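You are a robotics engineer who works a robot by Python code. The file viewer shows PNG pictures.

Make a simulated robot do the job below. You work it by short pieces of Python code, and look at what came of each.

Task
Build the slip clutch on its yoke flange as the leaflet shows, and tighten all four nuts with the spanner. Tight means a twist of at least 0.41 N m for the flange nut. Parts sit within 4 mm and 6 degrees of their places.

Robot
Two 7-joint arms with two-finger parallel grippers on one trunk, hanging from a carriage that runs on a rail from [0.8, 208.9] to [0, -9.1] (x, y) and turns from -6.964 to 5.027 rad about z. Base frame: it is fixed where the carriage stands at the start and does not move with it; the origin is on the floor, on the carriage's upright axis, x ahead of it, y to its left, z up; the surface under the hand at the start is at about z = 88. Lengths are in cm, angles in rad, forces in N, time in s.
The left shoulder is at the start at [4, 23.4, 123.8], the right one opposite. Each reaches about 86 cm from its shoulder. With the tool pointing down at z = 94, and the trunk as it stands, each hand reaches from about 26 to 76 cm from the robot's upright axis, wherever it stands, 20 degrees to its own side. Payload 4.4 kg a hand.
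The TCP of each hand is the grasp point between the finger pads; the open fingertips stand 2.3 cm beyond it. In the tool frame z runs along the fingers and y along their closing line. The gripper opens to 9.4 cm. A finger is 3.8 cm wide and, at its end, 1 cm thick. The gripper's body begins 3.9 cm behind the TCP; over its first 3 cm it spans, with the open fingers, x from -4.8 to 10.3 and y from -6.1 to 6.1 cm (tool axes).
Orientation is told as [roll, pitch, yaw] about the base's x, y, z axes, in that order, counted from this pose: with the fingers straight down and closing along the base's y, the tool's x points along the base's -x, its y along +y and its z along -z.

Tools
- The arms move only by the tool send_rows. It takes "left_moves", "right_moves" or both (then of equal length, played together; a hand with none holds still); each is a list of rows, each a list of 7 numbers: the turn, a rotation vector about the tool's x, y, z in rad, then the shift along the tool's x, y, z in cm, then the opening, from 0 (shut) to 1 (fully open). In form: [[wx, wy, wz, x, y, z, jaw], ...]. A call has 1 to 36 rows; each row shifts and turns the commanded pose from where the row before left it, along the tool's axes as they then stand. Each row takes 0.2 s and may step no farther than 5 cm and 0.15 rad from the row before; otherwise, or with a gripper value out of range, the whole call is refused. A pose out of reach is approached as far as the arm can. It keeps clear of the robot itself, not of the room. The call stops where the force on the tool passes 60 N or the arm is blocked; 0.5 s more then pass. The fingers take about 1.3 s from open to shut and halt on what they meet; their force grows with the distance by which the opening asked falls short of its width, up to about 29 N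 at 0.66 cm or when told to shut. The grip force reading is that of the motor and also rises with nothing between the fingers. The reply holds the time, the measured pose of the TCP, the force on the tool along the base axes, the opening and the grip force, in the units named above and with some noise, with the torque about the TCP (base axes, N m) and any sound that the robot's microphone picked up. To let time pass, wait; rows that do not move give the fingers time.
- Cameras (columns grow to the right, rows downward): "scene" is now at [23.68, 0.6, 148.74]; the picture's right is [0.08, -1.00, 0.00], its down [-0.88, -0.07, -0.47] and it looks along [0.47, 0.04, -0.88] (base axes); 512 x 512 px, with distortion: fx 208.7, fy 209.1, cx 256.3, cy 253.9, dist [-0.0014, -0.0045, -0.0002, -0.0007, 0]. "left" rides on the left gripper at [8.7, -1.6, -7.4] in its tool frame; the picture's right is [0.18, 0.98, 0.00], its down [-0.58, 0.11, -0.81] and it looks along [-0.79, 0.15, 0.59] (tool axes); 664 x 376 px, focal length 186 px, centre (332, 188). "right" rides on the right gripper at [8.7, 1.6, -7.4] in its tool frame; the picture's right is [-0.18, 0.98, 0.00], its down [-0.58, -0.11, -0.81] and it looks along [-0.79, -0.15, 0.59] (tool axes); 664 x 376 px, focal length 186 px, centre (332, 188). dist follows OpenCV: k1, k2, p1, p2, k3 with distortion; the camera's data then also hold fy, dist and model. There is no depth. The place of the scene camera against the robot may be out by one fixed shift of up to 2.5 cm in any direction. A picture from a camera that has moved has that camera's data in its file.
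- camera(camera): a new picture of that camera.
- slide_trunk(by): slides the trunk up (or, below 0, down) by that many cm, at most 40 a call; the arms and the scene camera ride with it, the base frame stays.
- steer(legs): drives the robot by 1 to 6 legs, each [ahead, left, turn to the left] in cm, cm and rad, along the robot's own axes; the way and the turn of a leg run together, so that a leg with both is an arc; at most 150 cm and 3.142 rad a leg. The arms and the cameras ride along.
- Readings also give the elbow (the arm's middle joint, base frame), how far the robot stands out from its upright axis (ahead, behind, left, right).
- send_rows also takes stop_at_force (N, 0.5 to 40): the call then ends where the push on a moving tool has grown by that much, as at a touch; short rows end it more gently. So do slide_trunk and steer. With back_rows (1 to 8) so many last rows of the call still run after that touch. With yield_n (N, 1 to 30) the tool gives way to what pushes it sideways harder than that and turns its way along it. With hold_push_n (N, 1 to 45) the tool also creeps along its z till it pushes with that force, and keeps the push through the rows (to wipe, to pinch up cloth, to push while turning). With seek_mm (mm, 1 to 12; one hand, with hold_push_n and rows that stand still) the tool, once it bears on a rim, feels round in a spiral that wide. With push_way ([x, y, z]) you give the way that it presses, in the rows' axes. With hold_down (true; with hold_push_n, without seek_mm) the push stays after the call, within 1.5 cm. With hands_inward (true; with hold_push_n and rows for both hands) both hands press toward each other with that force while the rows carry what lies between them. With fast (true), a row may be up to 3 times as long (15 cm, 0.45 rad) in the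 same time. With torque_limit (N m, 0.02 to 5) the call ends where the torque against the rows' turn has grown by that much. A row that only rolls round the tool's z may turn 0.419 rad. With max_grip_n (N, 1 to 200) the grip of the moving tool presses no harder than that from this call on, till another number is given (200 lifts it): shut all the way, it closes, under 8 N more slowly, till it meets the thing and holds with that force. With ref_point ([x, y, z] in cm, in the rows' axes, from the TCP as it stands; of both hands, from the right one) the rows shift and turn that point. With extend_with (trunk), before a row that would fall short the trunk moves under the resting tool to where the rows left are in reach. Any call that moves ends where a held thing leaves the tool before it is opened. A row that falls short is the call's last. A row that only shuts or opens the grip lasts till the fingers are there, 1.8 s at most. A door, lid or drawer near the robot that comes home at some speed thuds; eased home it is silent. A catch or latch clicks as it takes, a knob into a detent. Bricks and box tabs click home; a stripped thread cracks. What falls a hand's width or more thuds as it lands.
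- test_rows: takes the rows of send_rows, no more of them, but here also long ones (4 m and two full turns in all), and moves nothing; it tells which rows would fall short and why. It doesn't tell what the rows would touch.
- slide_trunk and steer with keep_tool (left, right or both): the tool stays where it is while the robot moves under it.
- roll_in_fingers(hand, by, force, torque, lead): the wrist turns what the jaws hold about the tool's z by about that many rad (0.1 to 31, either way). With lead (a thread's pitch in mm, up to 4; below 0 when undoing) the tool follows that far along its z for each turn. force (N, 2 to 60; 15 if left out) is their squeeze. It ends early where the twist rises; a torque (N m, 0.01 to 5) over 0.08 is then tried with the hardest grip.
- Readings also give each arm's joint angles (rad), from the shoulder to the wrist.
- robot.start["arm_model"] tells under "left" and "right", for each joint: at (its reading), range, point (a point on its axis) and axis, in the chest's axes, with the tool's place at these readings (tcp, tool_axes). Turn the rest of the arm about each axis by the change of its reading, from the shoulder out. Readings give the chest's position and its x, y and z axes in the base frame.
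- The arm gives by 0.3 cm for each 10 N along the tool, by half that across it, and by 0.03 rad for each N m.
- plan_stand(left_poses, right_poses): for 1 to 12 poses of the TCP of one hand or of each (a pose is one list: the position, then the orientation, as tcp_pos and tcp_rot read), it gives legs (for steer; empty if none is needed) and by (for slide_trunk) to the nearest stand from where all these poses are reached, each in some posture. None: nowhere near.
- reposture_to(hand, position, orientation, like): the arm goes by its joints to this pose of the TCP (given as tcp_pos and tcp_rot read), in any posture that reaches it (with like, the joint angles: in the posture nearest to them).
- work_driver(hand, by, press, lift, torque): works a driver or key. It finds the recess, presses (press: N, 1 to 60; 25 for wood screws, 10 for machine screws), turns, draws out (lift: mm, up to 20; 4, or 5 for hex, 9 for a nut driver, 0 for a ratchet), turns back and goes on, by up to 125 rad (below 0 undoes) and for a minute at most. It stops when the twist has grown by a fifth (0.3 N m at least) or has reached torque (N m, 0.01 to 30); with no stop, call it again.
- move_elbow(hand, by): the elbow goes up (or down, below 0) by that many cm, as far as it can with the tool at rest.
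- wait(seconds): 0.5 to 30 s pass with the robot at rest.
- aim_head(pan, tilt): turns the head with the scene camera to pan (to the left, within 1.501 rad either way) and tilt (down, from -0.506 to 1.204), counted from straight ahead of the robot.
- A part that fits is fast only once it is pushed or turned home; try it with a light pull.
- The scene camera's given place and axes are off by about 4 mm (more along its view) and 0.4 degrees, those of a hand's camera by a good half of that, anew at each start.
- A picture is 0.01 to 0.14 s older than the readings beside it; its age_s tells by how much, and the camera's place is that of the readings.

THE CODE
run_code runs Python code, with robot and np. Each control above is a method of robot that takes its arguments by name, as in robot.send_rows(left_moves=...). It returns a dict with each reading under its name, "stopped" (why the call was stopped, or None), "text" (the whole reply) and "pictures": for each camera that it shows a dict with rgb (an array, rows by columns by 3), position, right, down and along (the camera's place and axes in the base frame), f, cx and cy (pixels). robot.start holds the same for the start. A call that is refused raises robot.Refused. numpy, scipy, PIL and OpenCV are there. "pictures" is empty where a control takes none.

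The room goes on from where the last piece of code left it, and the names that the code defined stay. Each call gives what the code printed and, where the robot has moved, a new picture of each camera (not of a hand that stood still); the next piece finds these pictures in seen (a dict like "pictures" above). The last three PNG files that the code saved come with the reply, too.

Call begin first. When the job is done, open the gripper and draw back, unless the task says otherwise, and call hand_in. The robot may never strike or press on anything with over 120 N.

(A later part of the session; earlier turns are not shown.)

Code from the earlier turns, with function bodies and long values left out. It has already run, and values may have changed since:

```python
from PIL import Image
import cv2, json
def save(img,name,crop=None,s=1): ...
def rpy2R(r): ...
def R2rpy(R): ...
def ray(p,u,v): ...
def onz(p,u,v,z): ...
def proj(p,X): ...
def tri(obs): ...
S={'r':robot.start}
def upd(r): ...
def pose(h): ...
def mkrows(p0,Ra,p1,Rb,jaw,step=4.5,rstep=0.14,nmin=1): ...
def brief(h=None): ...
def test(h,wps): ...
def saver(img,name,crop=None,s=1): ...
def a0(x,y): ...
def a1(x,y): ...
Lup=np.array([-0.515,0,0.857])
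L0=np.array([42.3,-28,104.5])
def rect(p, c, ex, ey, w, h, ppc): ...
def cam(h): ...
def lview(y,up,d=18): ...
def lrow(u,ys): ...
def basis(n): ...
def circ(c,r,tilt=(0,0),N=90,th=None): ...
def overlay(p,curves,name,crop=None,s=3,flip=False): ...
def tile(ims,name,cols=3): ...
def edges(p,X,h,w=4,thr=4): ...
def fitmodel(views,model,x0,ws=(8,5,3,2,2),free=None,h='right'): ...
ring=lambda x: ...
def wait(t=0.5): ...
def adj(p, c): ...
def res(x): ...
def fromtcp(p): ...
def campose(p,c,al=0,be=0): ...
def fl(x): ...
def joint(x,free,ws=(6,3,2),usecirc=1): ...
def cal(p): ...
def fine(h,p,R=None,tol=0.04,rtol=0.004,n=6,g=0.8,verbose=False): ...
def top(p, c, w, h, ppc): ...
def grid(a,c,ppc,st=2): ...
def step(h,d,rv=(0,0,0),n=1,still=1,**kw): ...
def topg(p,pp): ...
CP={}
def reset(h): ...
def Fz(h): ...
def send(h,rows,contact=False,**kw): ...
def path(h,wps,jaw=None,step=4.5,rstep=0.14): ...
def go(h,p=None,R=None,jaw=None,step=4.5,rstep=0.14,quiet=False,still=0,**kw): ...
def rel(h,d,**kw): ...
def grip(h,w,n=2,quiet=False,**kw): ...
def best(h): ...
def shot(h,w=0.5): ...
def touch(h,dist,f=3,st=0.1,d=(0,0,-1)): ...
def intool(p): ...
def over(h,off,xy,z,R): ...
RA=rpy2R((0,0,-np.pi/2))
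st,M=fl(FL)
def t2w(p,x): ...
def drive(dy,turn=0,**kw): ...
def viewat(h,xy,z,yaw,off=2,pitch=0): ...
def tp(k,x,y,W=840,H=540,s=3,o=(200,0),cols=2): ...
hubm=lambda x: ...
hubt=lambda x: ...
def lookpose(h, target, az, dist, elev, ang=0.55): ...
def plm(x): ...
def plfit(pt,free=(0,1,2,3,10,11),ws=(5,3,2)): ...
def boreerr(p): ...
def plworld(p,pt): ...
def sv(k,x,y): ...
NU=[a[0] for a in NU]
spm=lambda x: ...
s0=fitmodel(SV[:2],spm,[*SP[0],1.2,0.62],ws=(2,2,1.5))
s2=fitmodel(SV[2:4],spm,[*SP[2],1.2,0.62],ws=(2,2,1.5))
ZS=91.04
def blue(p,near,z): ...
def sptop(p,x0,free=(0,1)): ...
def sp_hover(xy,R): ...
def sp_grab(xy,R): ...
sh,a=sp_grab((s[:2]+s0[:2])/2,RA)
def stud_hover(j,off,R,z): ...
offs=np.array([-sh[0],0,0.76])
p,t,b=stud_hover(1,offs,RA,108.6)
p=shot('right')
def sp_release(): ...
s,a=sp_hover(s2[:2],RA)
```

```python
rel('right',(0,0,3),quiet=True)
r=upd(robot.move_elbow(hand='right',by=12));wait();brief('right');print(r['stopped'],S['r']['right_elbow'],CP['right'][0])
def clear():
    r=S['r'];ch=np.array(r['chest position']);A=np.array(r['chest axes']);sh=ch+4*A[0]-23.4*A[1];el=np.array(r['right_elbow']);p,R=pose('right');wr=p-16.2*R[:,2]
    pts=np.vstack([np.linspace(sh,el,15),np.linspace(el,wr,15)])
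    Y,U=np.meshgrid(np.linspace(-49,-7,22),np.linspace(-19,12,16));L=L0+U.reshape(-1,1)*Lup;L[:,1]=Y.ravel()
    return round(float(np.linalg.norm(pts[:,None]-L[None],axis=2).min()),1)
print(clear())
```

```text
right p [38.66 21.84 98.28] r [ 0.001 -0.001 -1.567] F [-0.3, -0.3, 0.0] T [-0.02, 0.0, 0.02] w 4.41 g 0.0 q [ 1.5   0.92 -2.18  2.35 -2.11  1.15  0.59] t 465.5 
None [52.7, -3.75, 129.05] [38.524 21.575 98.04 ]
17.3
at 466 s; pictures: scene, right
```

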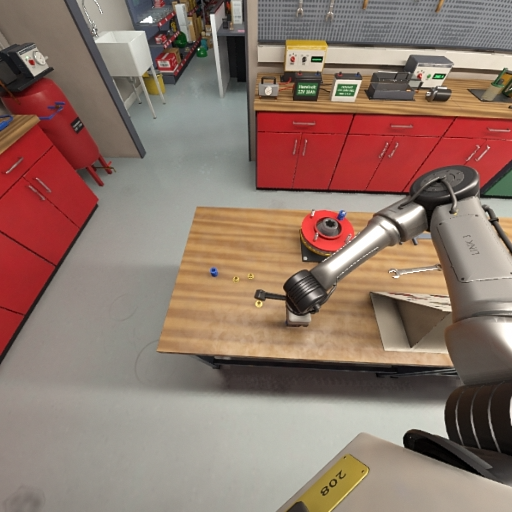

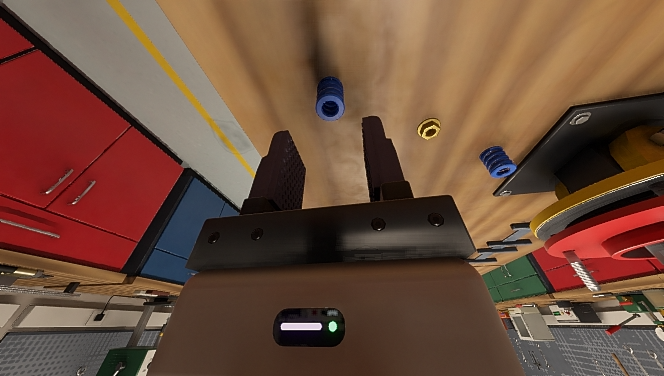

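```python
reset('right')
go('right',(*s[:2],95),RA,step=1,quiet=True)
p=shot('right');s_=sptop(p,(*s[:2],ZS));print(blue(p,s[:2],ZS),clear())
sh,a=sp_grab((s[:2]+s_[:2])/2,RA);print(clear())
def sp_place(j,off,R,zt=102.4):
    rel('right',(0,0,110-CP['right'][0][2]),step=3,quiet=True)
    go('right',over('right',off,st[j,:2],110,R),R,step=3,quiet=True)
    go('right',over('right',off,st[j,:2],zt+6.8,R),R,step=1,quiet=True)
    p=shot('right')
    b=overlay(p,[circ((*st[j,:2],102.8),0.33,N=12)],None,(270,40,400,170),5)
    go('right',over('right',off,st[j,:2],zt+4.9,R),R,step=1,quiet=True)
    r=go('right',over('right',off,st[j,:2],zt-0.5,R),R,step=0.15,stop_at_force=4)
    p=shot('right')
    return b,overlay(p,[],None,(270,70,400,200),5)
b,c=sp_place(2,np.array([-sh[0],0,0.76]),RA)
tile([a,b,c],'a.png')
```

```text
fit [38.714 21.544 91.04   1.19   0.7  ] med 0.47 n 69
0.8416 15.4
right p [38.49 21.53 91.75] r [ 0.     0.002 -1.571] F [1.1, -0.7, 0.2] T [-0.01, 0.0, -0.02] w 2.42 g 13.5 q [ 1.31  0.88 -2.15  2.22 -2.24  1.1   0.58] t 470.8 
fit [ 0.081 -0.047 -0.76   1.22   0.7  ] med 0.39 n 68
15.2
right p [ 75.62  12.98 102.28] r [ 0.     0.002 -1.569] F [-0.7, -0.4, 0.0] T [-0.01, -0.05, 0.03] w 2.42 g 13.7 q [ 1.5   1.   -1.89  1.21 -1.47  1.21 -0.78] t 486.4 STOP stopped in row 35 (right hand): the force on the tool changed by as much as was asked; the commanded pose now lies on the row's line, as far along as the tool got
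at 487 s; pictures: scene, right, a.png
```

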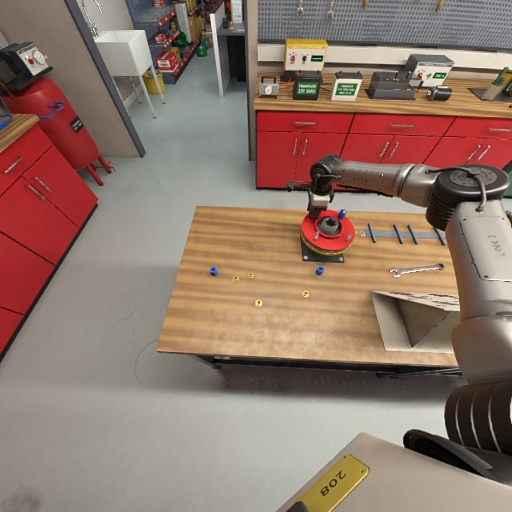

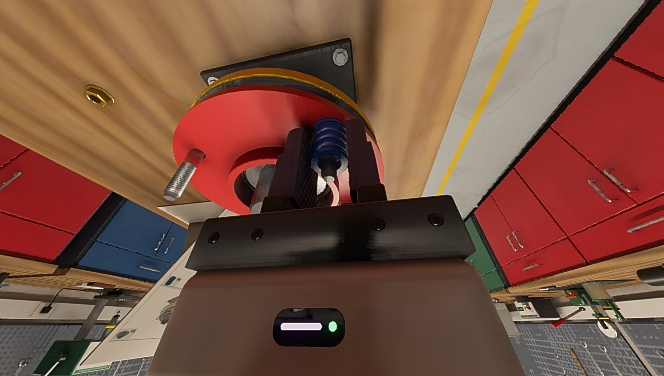

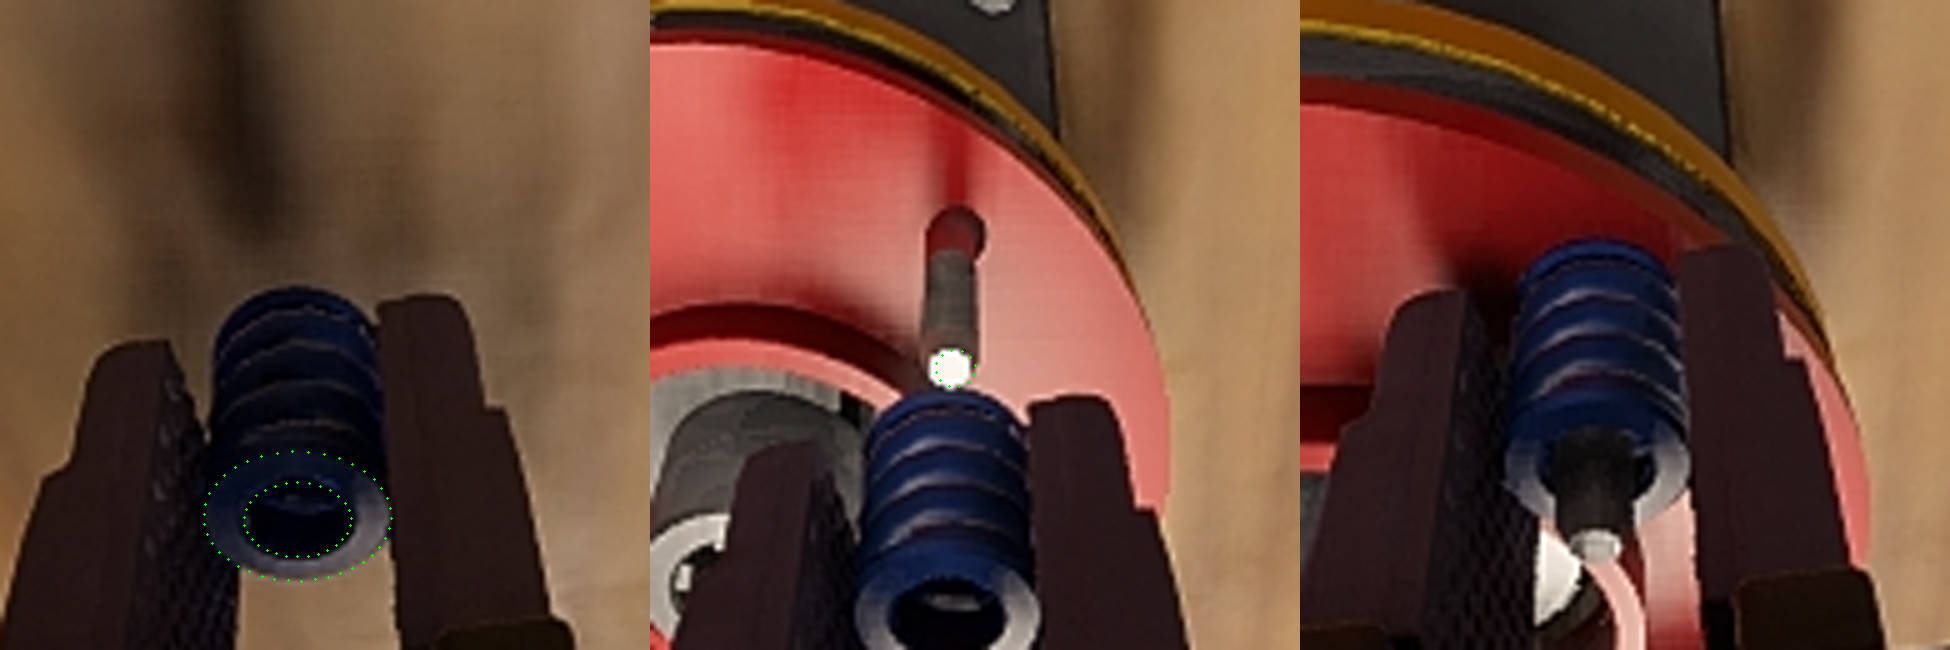

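```python
sp_release()
go('right',(56,40,110),RA,quiet=True)
s3=np.array([55.3,48.8])
s,a=sp_hover(s3,RA);Image.fromarray(a).save('a.png');brief('right');print(S['r']['right_elbow'],clear())
```

```text
fit [55.301 48.723 91.04   1.19   0.7  ] med 0.28 n 67
blue 0.8704
right p [55.3  49.18 95.18] r [ 0.    -0.003 -1.571] F [-0.1, 0.8, 0.9] T [0.0, -0.01, -0.02] w 4.44 g 0.1 q [ 1.36  0.28 -1.86  1.16 -1.62  1.18 -0.06] t 496.4 
[50.54, 19.44, 124.19] 23.9
at 496 s; pictures: scene, right, a.png
```

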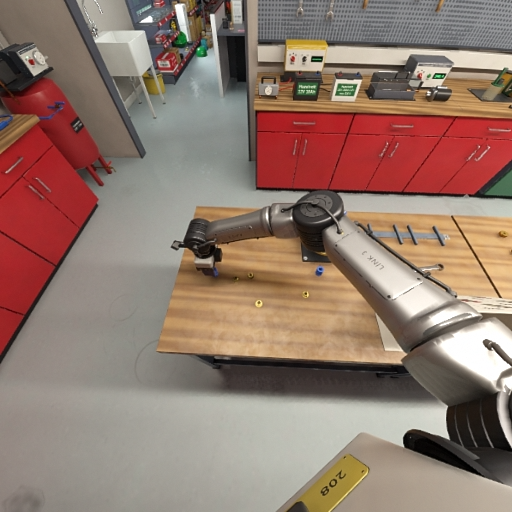

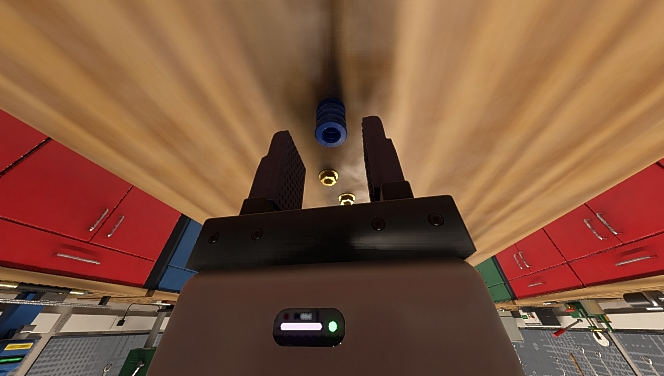

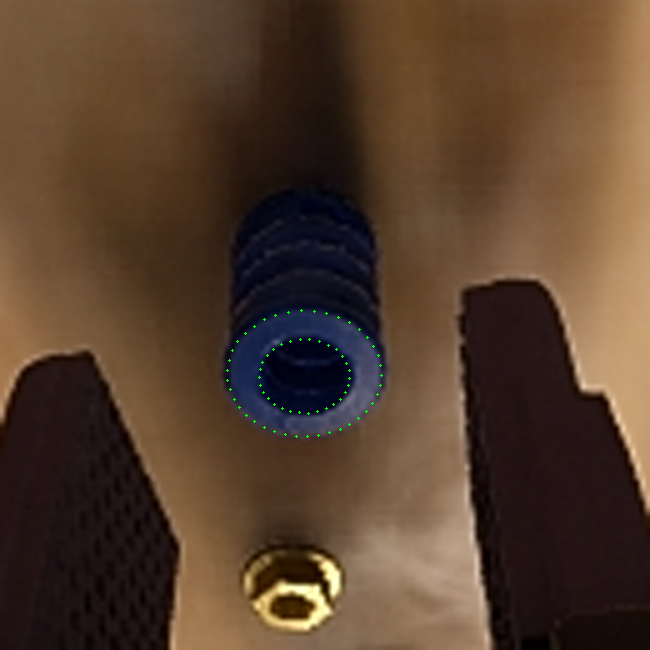

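```python
print(CP['right'][0])
sh,a=sp_grab(CP['right'][0][:2]+[0.08,0.03],RA)
b,c=sp_place(0,np.array([-sh[0],0,0.76]),RA)
tile([a,b,c],'a.png');print(clear())
```

```text
[55.292 48.878 95.028]
right p [55.6  48.81 91.94] r [ 0.    -0.003 -1.571] F [0.3, 1.4, 0.2] T [0.02, 0.02, -0.01] w 2.38 g 12.9 q [ 1.31  0.25 -1.87  1.08 -1.63  1.13 -0.1 ] t 500.1 
fit [ 0.322  0.07  -0.76   1.22   0.7  ] med 0.43 n 56
right p [ 64.69   2.44 102.5 ] r [ 0.    -0.002 -1.571] F [0.1, 0.0, 0.4] T [0.04, -0.02, -0.02] w 2.38 g 12.7 q [ 1.5   1.42 -1.89  1.74 -1.65  1.19 -0.64] t 516.5 STOP stopped in row 35 (right hand): the force on the tool changed by as much as was asked; the commanded pose now lies on the row's line, as far along as the tool got
16.7
at 517 s; pictures: scene, right, a.png
```

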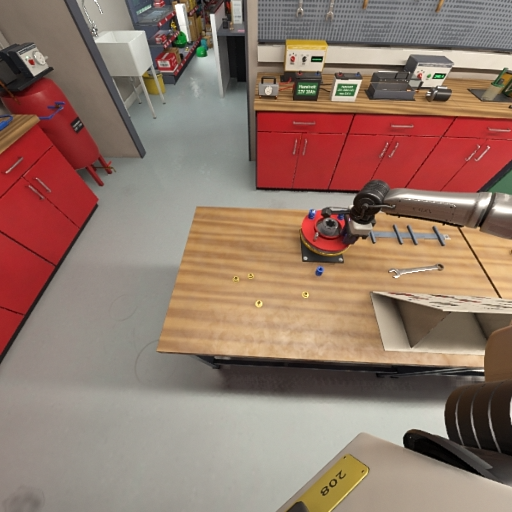

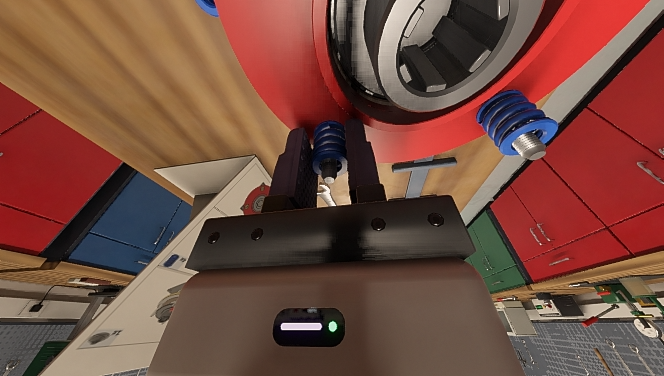

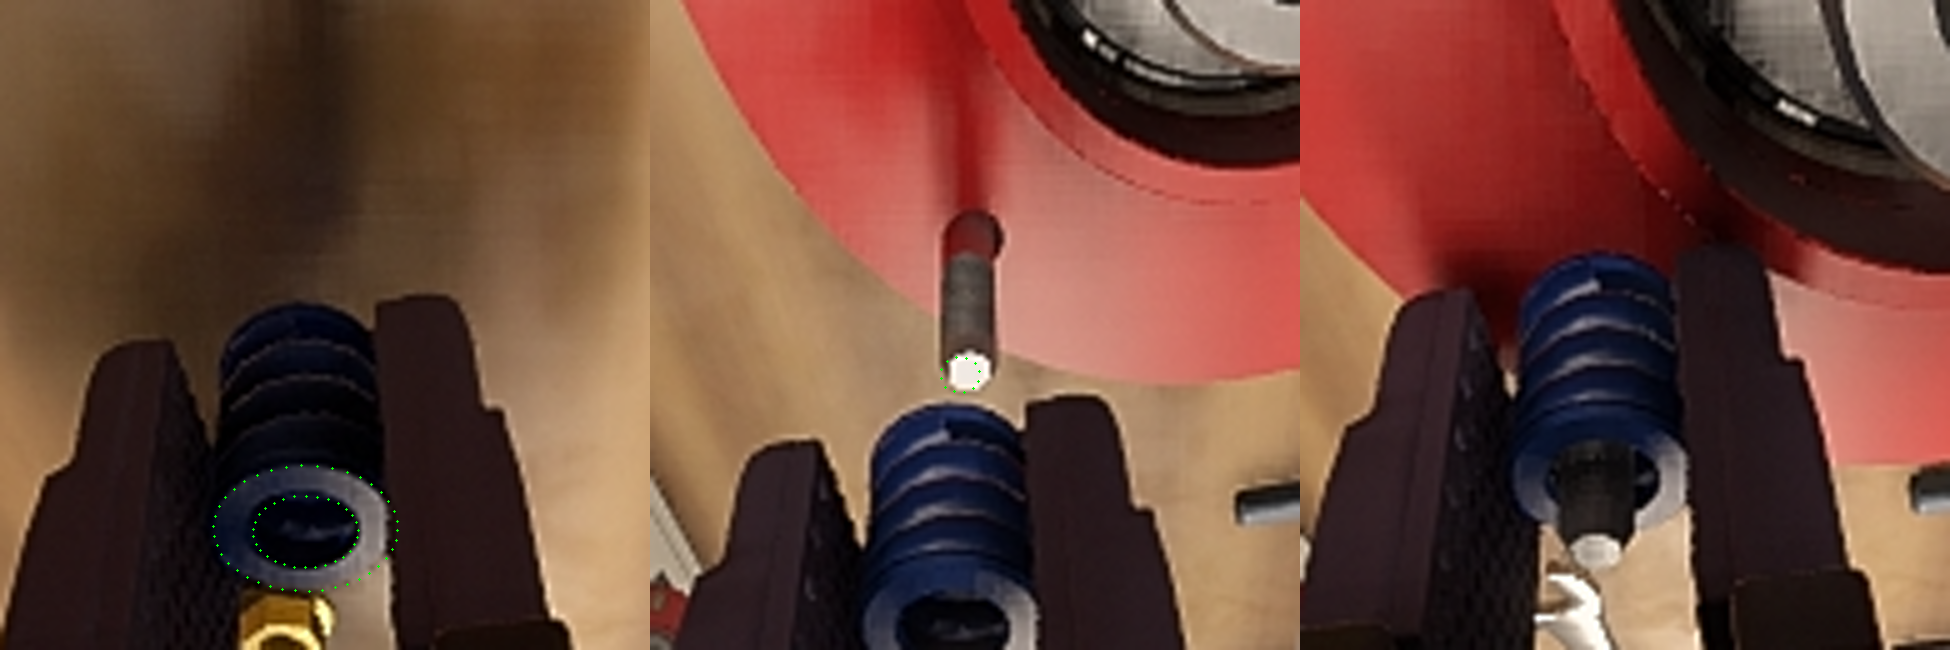

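```python
sp_release()
RT=rpy2R((0,-0.5,-0.174));tz=RT[:,2]
Gp=np.array([57.48,9.84,90.2])-1.3*tz
test('right',[((52,10,110),RT),(Gp-6*tz,RT),(Gp,RT)])
go('right',(52,10.5,110),RT,jaw=4.4/9.4,quiet=True)
go('right',Gp-5*tz,RT,step=1.5,stop_at_force=5);print(S['r']['right_elbow'],clear())
p=shot('right');s=sptop(p,(57.48,9.84,ZS));overlay(p,spm(s),'a.png',(270,60,400,190),5);
```

```text
every row is in reach
right p [54.57 10.38 95.68] r [ 0.002 -0.499 -0.178] F [0.3, -0.1, -0.4] T [-0.01, 0.02, -0.01] w 4.37 g 0.1 q [ 1.25  1.26 -1.98  2.16 -2.62  1.24 -1.09] t 529.7 
[46.64, -16.35, 127.37] 12.1
fit [57.57   9.751 91.04   1.19   0.7  ] med 0.55 n 67
at 530 s; pictures: scene, right, a.png
```

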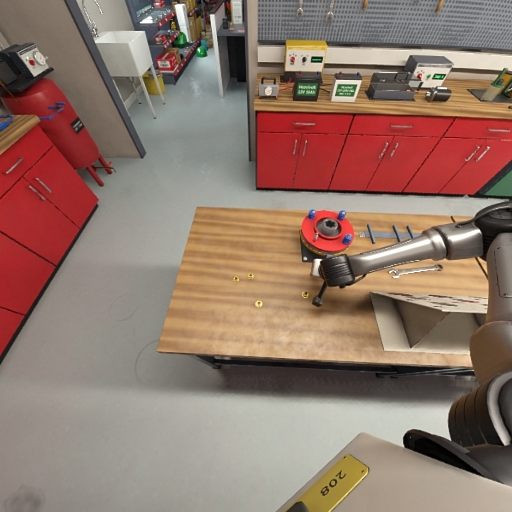

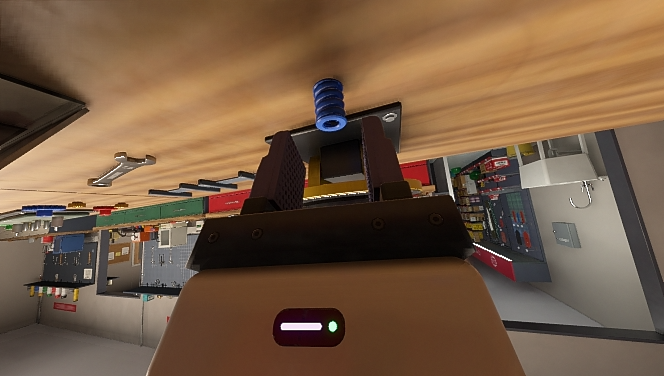

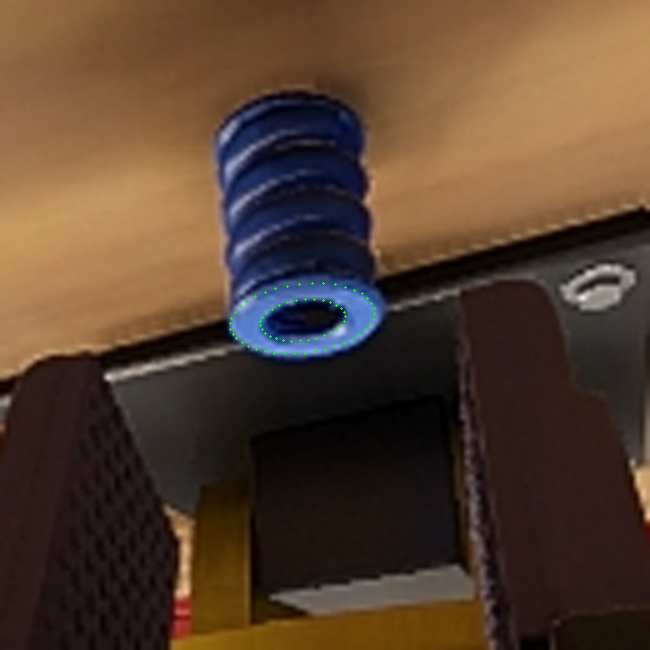

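```python
upd(robot.move_elbow(hand='right',by=4));wait();brief('right');reset('right');print(clear())
r=go('right',Gp-2.5*tz+[0,-0.04,0],RT,step=0.8,stop_at_force=4,quiet=True);assert not r['stopped']
r=go('right',Gp+[0,-0.04,0.05],RT,step=0.3,stop_at_force=3);print(clear());assert not r['stopped']
p0_=shot('right');tcp0=p0_['tcp'].copy()
grip('right',0,n=2,max_grip_n=14);assert S['r']['right_width']>2
rel('right',(-0.3,0,0.8),step=0.4,quiet=True);rel('right',(-3,0.5,2),step=1,quiet=True)
p=shot('right');ztop=p['tcp'][2]+ZS-tcp0[2]
s=sptop(p,(*(p['tcp'][:2]+np.array([57.48,9.84])-tcp0[:2]),ztop));ow=s[:3]-p['tcp'];print(ow,np.array([57.48,9.84,ZS])-tcp0)
overlay(p,spm(s),'a.png',(270,70,400,200),5);
```

```text
right p [54.57 10.4  95.69] r [ 0.004 -0.499 -0.177] F [-0.8, -0.3, -0.2] T [0.02, 0.0, -0.03] w 4.37 g 0.0 q [ 1.57  1.17 -2.4   2.15 -2.62  1.15 -0.93] t 532.0 
14.7
right p [56.88  9.69 91.39] r [ 0.003 -0.498 -0.177] F [0.2, 0.2, -0.2] T [0.03, 0.02, 0.01] w 4.37 g 0.0 q [ 1.28  1.18 -2.14  2.   -2.66  1.09 -1.02] t 535.5 
13.1
right p [56.89  9.69 91.42] r [ 0.003 -0.498 -0.179] F [-0.3, -0.5, -0.1] T [0.0, -0.03, 0.03] w 2.41 g 13.6 q [ 1.28  1.18 -2.14  2.   -2.66  1.1  -1.02] t 537.8 
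fit [54.779 10.411 93.898  1.19   0.7  ] med 0.54 n 50
[ 1.18   0.181 -0.36 ] [ 0.605  0.082 -0.36 ]
at 541 s; pictures: scene, right, a.png
```

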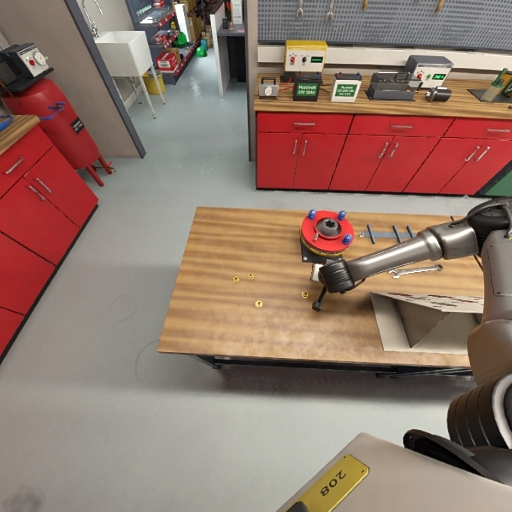

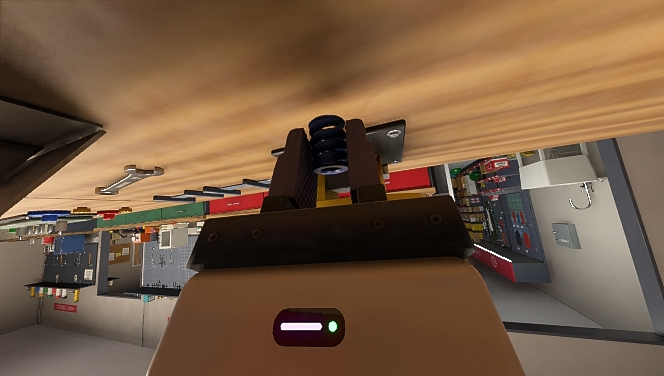

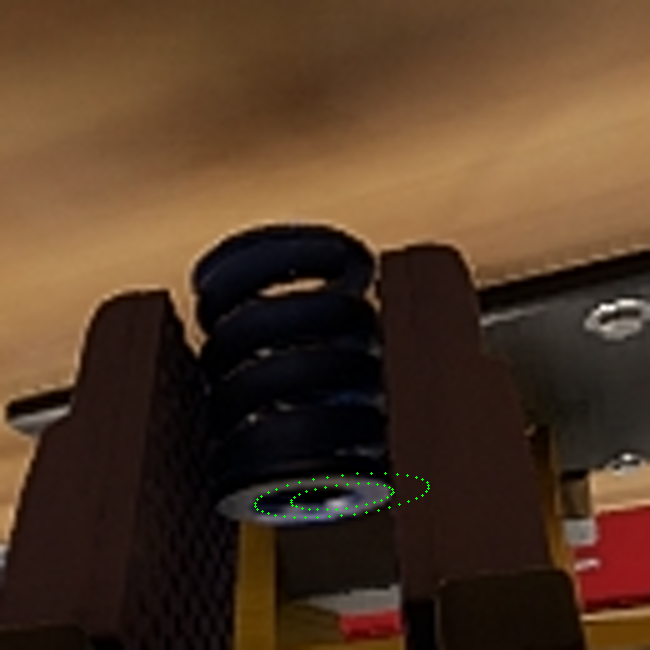

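```python
ow=np.array([0.61,-0.11,-0.36])
def cyl(c): return [circ(c,1.22,N=24),circ(c-[0,0,3],1.22,N=24)]
a=overlay(p,cyl(p['tcp']+ow),None,(270,70,400,200),5)
a0_=overlay(p0_,cyl(p0_['tcp']+ow),None,(270,70,400,200),5)
rel('right',(0,0,110-CP['right'][0][2]),step=2.5,quiet=True)
go('right',(*(st[3,:2]-ow[:2]),110),RT,step=2.5,quiet=True)
go('right',(*(st[3,:2]-ow[:2]),107.3),RT,step=1)
p=shot('right');b=overlay(p,cyl(p['tcp']+ow)+[circ((*st[3,:2],102.8),0.33,N=12),circ((*st[3,:2],98.6),0.5,N=12)],None,(270,50,400,180),5)
tile([a0_,a,b],'a.png')
```

```text
right p [ 63.89  13.47 107.16] r [-0.007 -0.501 -0.173] F [0.0, 0.2, -0.8] T [-0.02, 0.01, -0.01] w 2.41 g 14.1 q [ 1.51  1.26 -1.86  2.03 -2.26  1.31 -1.43] t 545.1
at 546 s; pictures: scene, right, a.png
```

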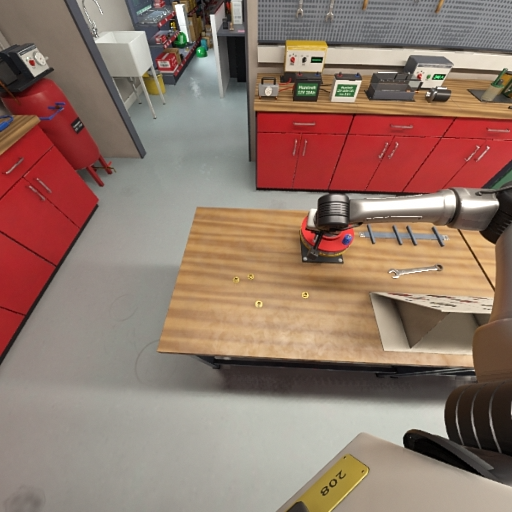

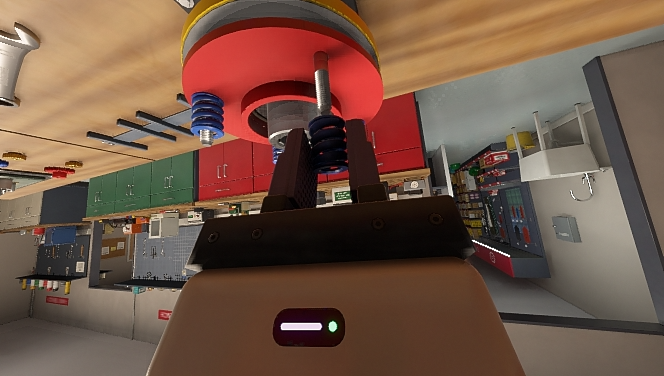

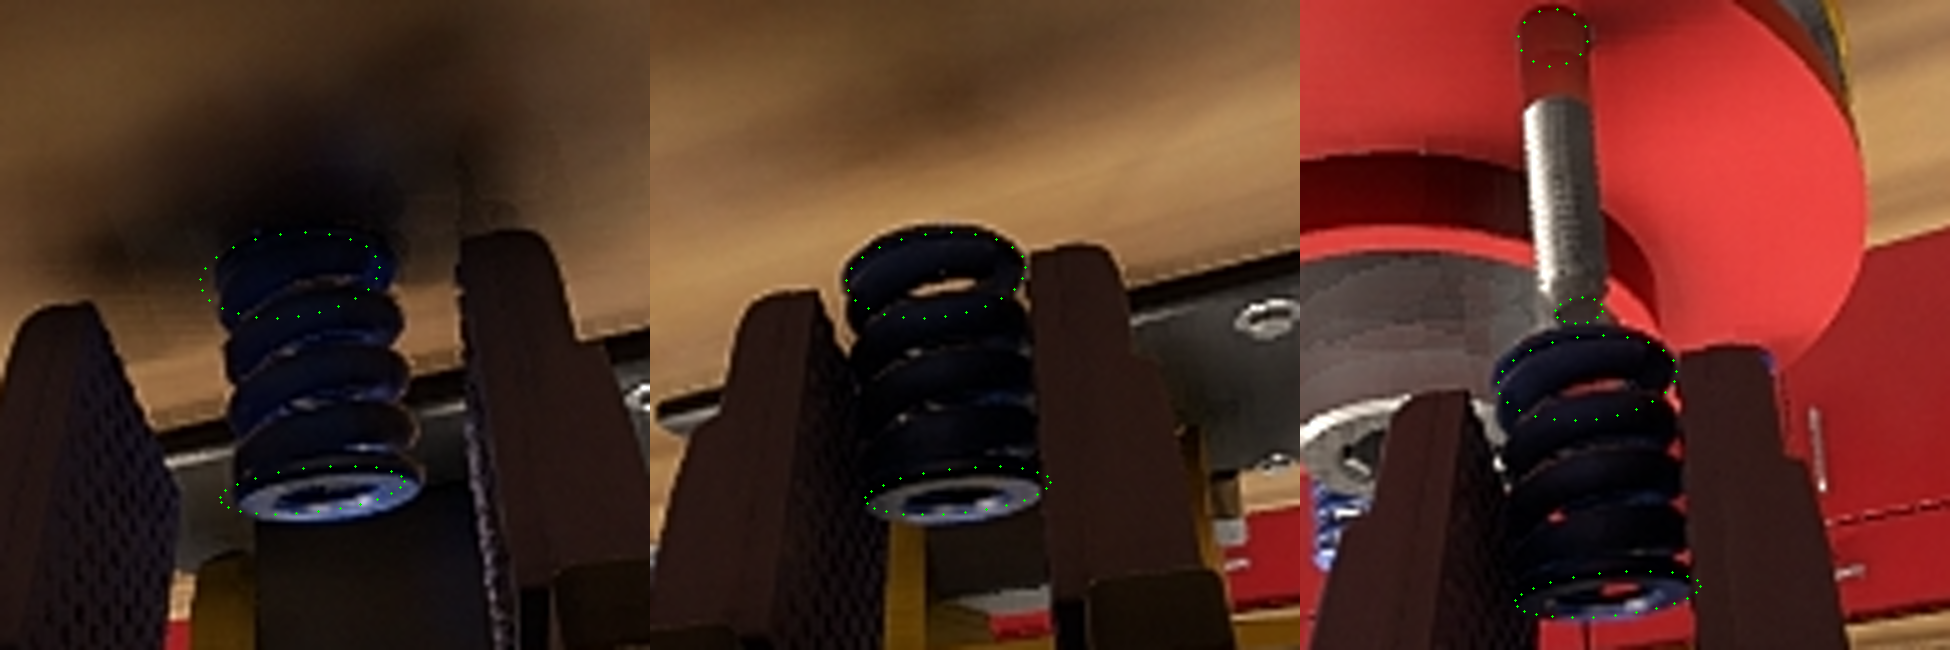

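```python
r=go('right',(*(st[3,:2]-ow[:2]),101.5),RT,step=0.17,stop_at_force=4)
p=shot('right');save(p,'a.png',(230,40,430,200),5)
```

```text
right p [ 63.89  13.36 102.01] r [-0.007 -0.499 -0.172] F [-0.4, 0.1, 1.6] T [0.05, -0.01, 0.0] w 2.41 g 13.5 q [ 1.41  1.21 -1.88  1.97 -2.35  1.23 -1.37] t 552.8 STOP stopped in row 33 (right hand): the force on the tool changed by as much as was asked; the commanded pose now lies on the row's line, as far along as the tool got
at 553 s; pictures: scene, right, a.png
```

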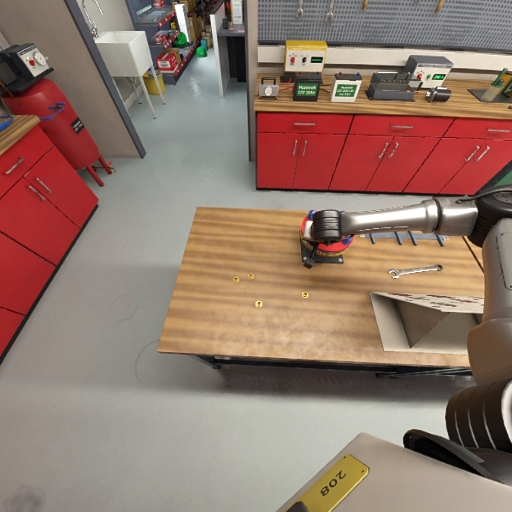

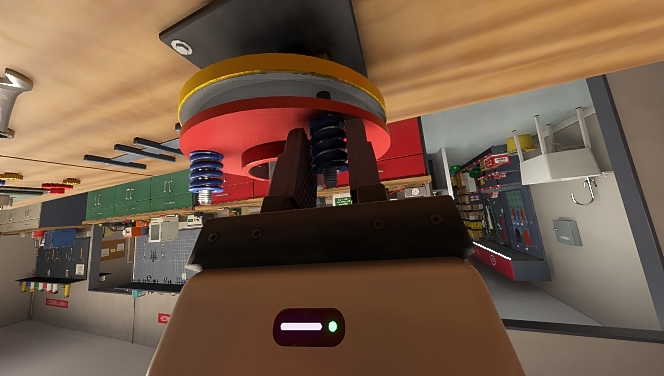

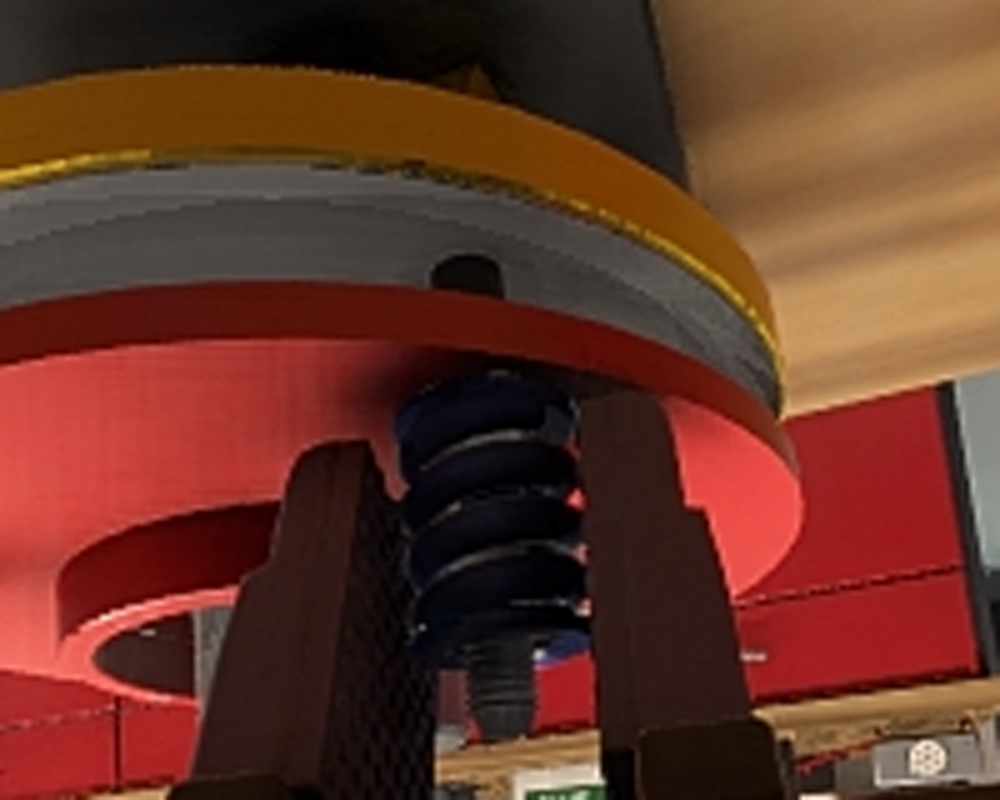

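```python
sp_release()
go('right',(52,18,108),(0,0,-0.8),quiet=True)
NV=[]
for y in (-0.3,-1.57):
    NV.append(viewat('right',NU[0][:2],94,y,0));print(clear())
tile([overlay(p,[],None,(295,65,365,135),10) for p in NV]+[top(p,(*NU[0][:2],88.9),3.5,3.5,200) for p in NV],'a.png',2)
```

```text
13.1
12.0
at 563 s; pictures: scene, right, a.png
```

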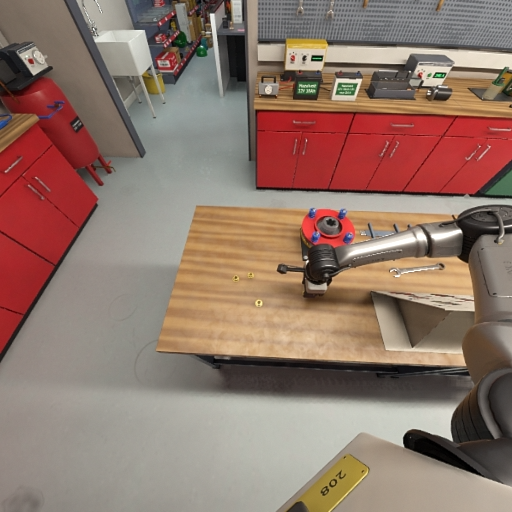

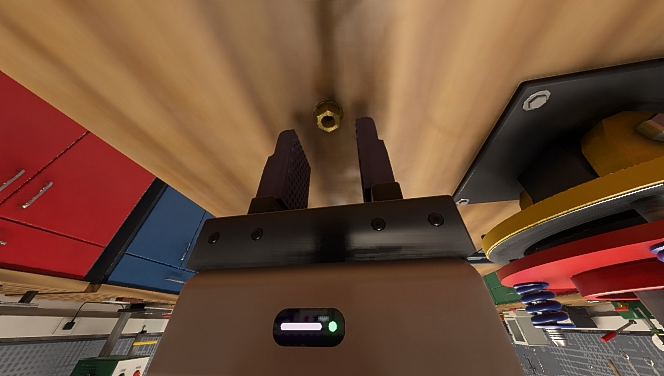

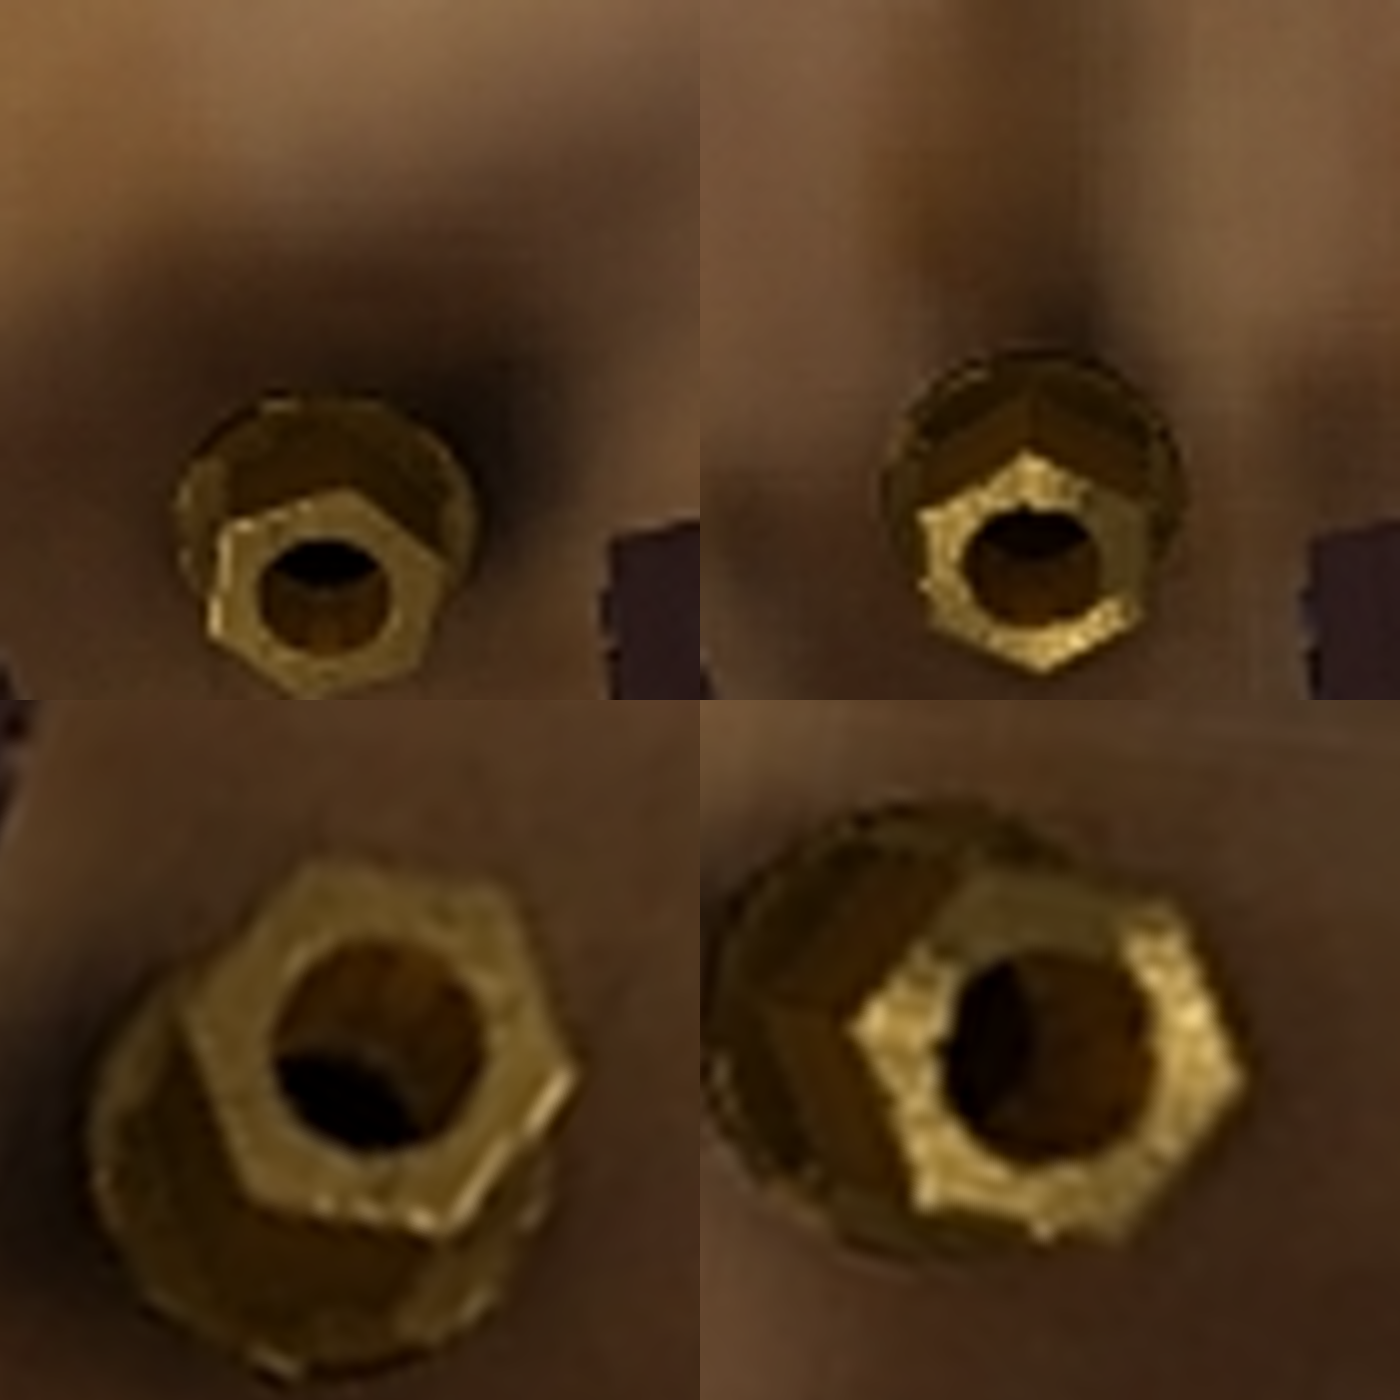

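```python
def hexp(c,ang,R=0.98,n=8):
    k=np.arange(7)*np.pi/3+ang;v=np.stack([np.cos(k),np.sin(k),0*k],1)*R+np.array(c)
    return np.vstack([v[i]+(v[i+1]-v[i])*t for i in range(6) for t in (np.arange(n)+.5)/n])
num=lambda x:[hexp(x[:3],x[3],x[4]),circ(x[:3],x[5],N=30)]
def nutfind(p,c,rng=0.4,dbg=False):
    a=top(p,c,4,4,60).astype(np.float32);a=np.log(a+12);a=cv2.GaussianBlur(a,(0,0),1.8)
    gx=cv2.Sobel(a,cv2.CV_32F,1,0);gy=cv2.Sobel(a,cv2.CV_32F,0,1)
    best_=(-1,)
    t=np.linspace(0,2*np.pi,30,endpoint=False)
    n=int(rng*60);dv,du=np.mgrid[-n:n+1:2,-n:n+1:2];dv=dv.ravel();du=du.ravel()
    def score(P,N):
        v=np.round(120-P[:,0]*60).astype(int)[None]+dv[:,None];u=np.round(120-P[:,1]*60).astype(int)[None]+du[:,None]
        g=-gy[v,u]*N[None,:,0,None]-gx[v,u]*N[None,:,1,None]
        return np.sqrt(np.linalg.norm(g,axis=-1)).sum(1)
    Nc=np.stack([np.cos(t),np.sin(t)],1);sc=score(Nc*0.53,Nc)
    for ang in np.radians(np.arange(0,60,2)):
        P=hexp((0,0,0),ang);k=np.repeat(np.arange(6),8)*np.pi/3+ang+np.pi/6
        s=score(P,np.stack([np.cos(k),np.sin(k)],1))+sc;i=s.argmax()
        if s[i]>best_[0]: best_=(s[i],c[0]-dv[i]/60,c[1]-du[i]/60,ang)
    return np.array([best_[1],best_[2],c[2],best_[3],0.98,0.53]),best_[0]
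for p in NV: print(nutfind(p,(*NU[0][:2],89.0)))
x,_=nutfind(NV[1],(*NU[0][:2],89.0))
N0=fitmodel([dict(p,h='none') for p in NV],num,x,ws=(2,1.5,1.5))
fg=fitmodel([dict(p,h='none') for p in NV],lambda x:[circ(x[:3],x[3],N=40)],[*N0[:2],88.15,1.2],ws=(2,1.5),free=[2,3])
tile([overlay(p,num(N0)+[circ(fg[:3],fg[3],N=30)],None,(295,85,365,145),10) for p in NV],'a.png',2)
```

```text
(array([48.568, 15.457, 89.   ,  0.349,  0.98 ,  0.53 ]), np.float64(102.59386397312869))
(array([48.635, 15.623, 89.   ,  0.349,  0.98 ,  0.53 ]), np.float64(114.99836179823528))
fit [48.627 15.61  88.971  0.321  0.977  0.55 ] med 0.24 n 106
fit [48.627 15.61  88.101  1.21 ] med 0.4 n 40
at 563 s; pictures: a.png
```

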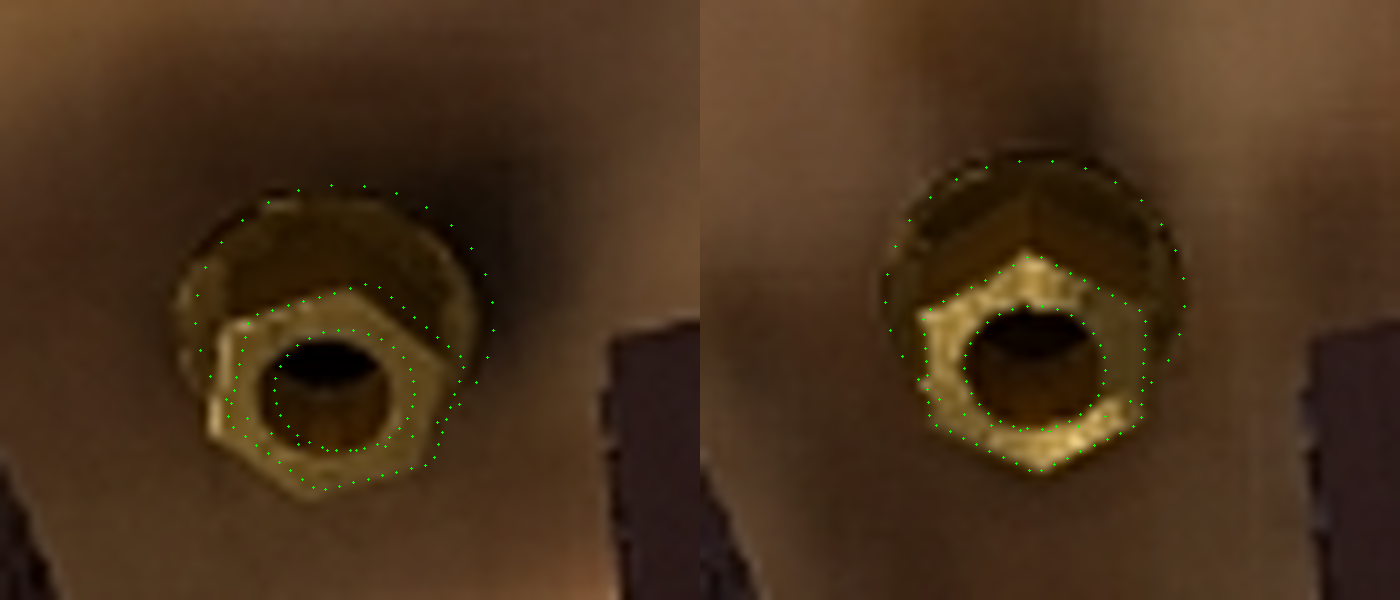

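```python
def yawfor(ang,near=-1.57):
    y=ang+np.pi/6-np.pi/2; return y+np.round((near-y)/(np.pi/3))*np.pi/3
def nut_intool(p,z):
    q=dict(intool(p),h='none');x,sc=nutfind(q,(0,0,z),0.5)
    x=fitmodel([q],num,x,ws=(2,1.5),free=[0,1,3]);return q,x
def nut_grab(xy,yaw):
    R=rpy2R((0,0,yaw))
    go('right',(*xy,91.1),R,jaw=3.3/9.4,step=0.8,quiet=True,stop_at_force=4);assert not S['r']['stopped']
    r=rel('right',(0,0,-1.1),step=0.1,stop_at_force=3,quiet=True);assert r['stopped']
    p=shot('right');zt=pose('right')[0][2];print('bench at',zt,S['r']['right_mean force'])
    q,x=nut_intool(p,-1.3)
    a=overlay(q,num(x),None,(295,110,365,170),8)
    d=p['R']@np.array([-x[0],x[1],0]);print('correct by',d)
    rel('right',(d[0],d[1],0.33),quiet=True,still=1)
    grip('right',0,n=2,max_grip_n=15)
    dz=pose('right')[0][2]-zt
    rel('right',(0,0,2),step=0.7,quiet=True)
    p=shot('right');q,x=nut_intool(p,-1.63);print('dz',dz)
    return x,[a,overlay(q,num(x),None,(295,110,365,170),8)]
upd(robot.move_elbow(hand='right',by=4));wait();reset('right');print(clear())
x,ims=nut_grab((48.61,15.56),yawfor(0.345));tile(ims,'a.png');print(clear())
```

```text
15.3
right p [48.63 15.45 90.34] r [ 0.001 -0.001 -1.751] F [-0.3, -0.2, 0.6] T [0.03, -0.01, -0.02] w 3.35 g 0.8 q [ 1.32  1.09 -2.11  2.02 -2.08  0.97  0.33] t 569.1 STOP stopped in row 9 (right hand): the force on the tool changed by as much as was asked; the commanded pose now lies on the row's line, as far along as the tool got
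bench at 90.34 [-0.54, -0.16, 0.34]
fit [-0.105  0.032 -1.3    0.019  0.98   0.53 ] med 0.28 n 72
correct by [ 0.05   0.098 -0.   ]
right p [48.71 15.64 90.65] r [ 0.001 -0.001 -1.751] F [0.2, -0.9, -0.6] T [-0.01, 0.0, 0.0] w 1.64 g 13.9 q [ 1.32  1.09 -2.1   2.03 -2.08  0.98  0.33] t 571.9 
fit [ 0.044  0.016 -1.63  -0.012  0.98   0.53 ] med 0.24 n 56
dz 0.3100000000000023
14.6
at 573 s; pictures: scene, right, a.png
```

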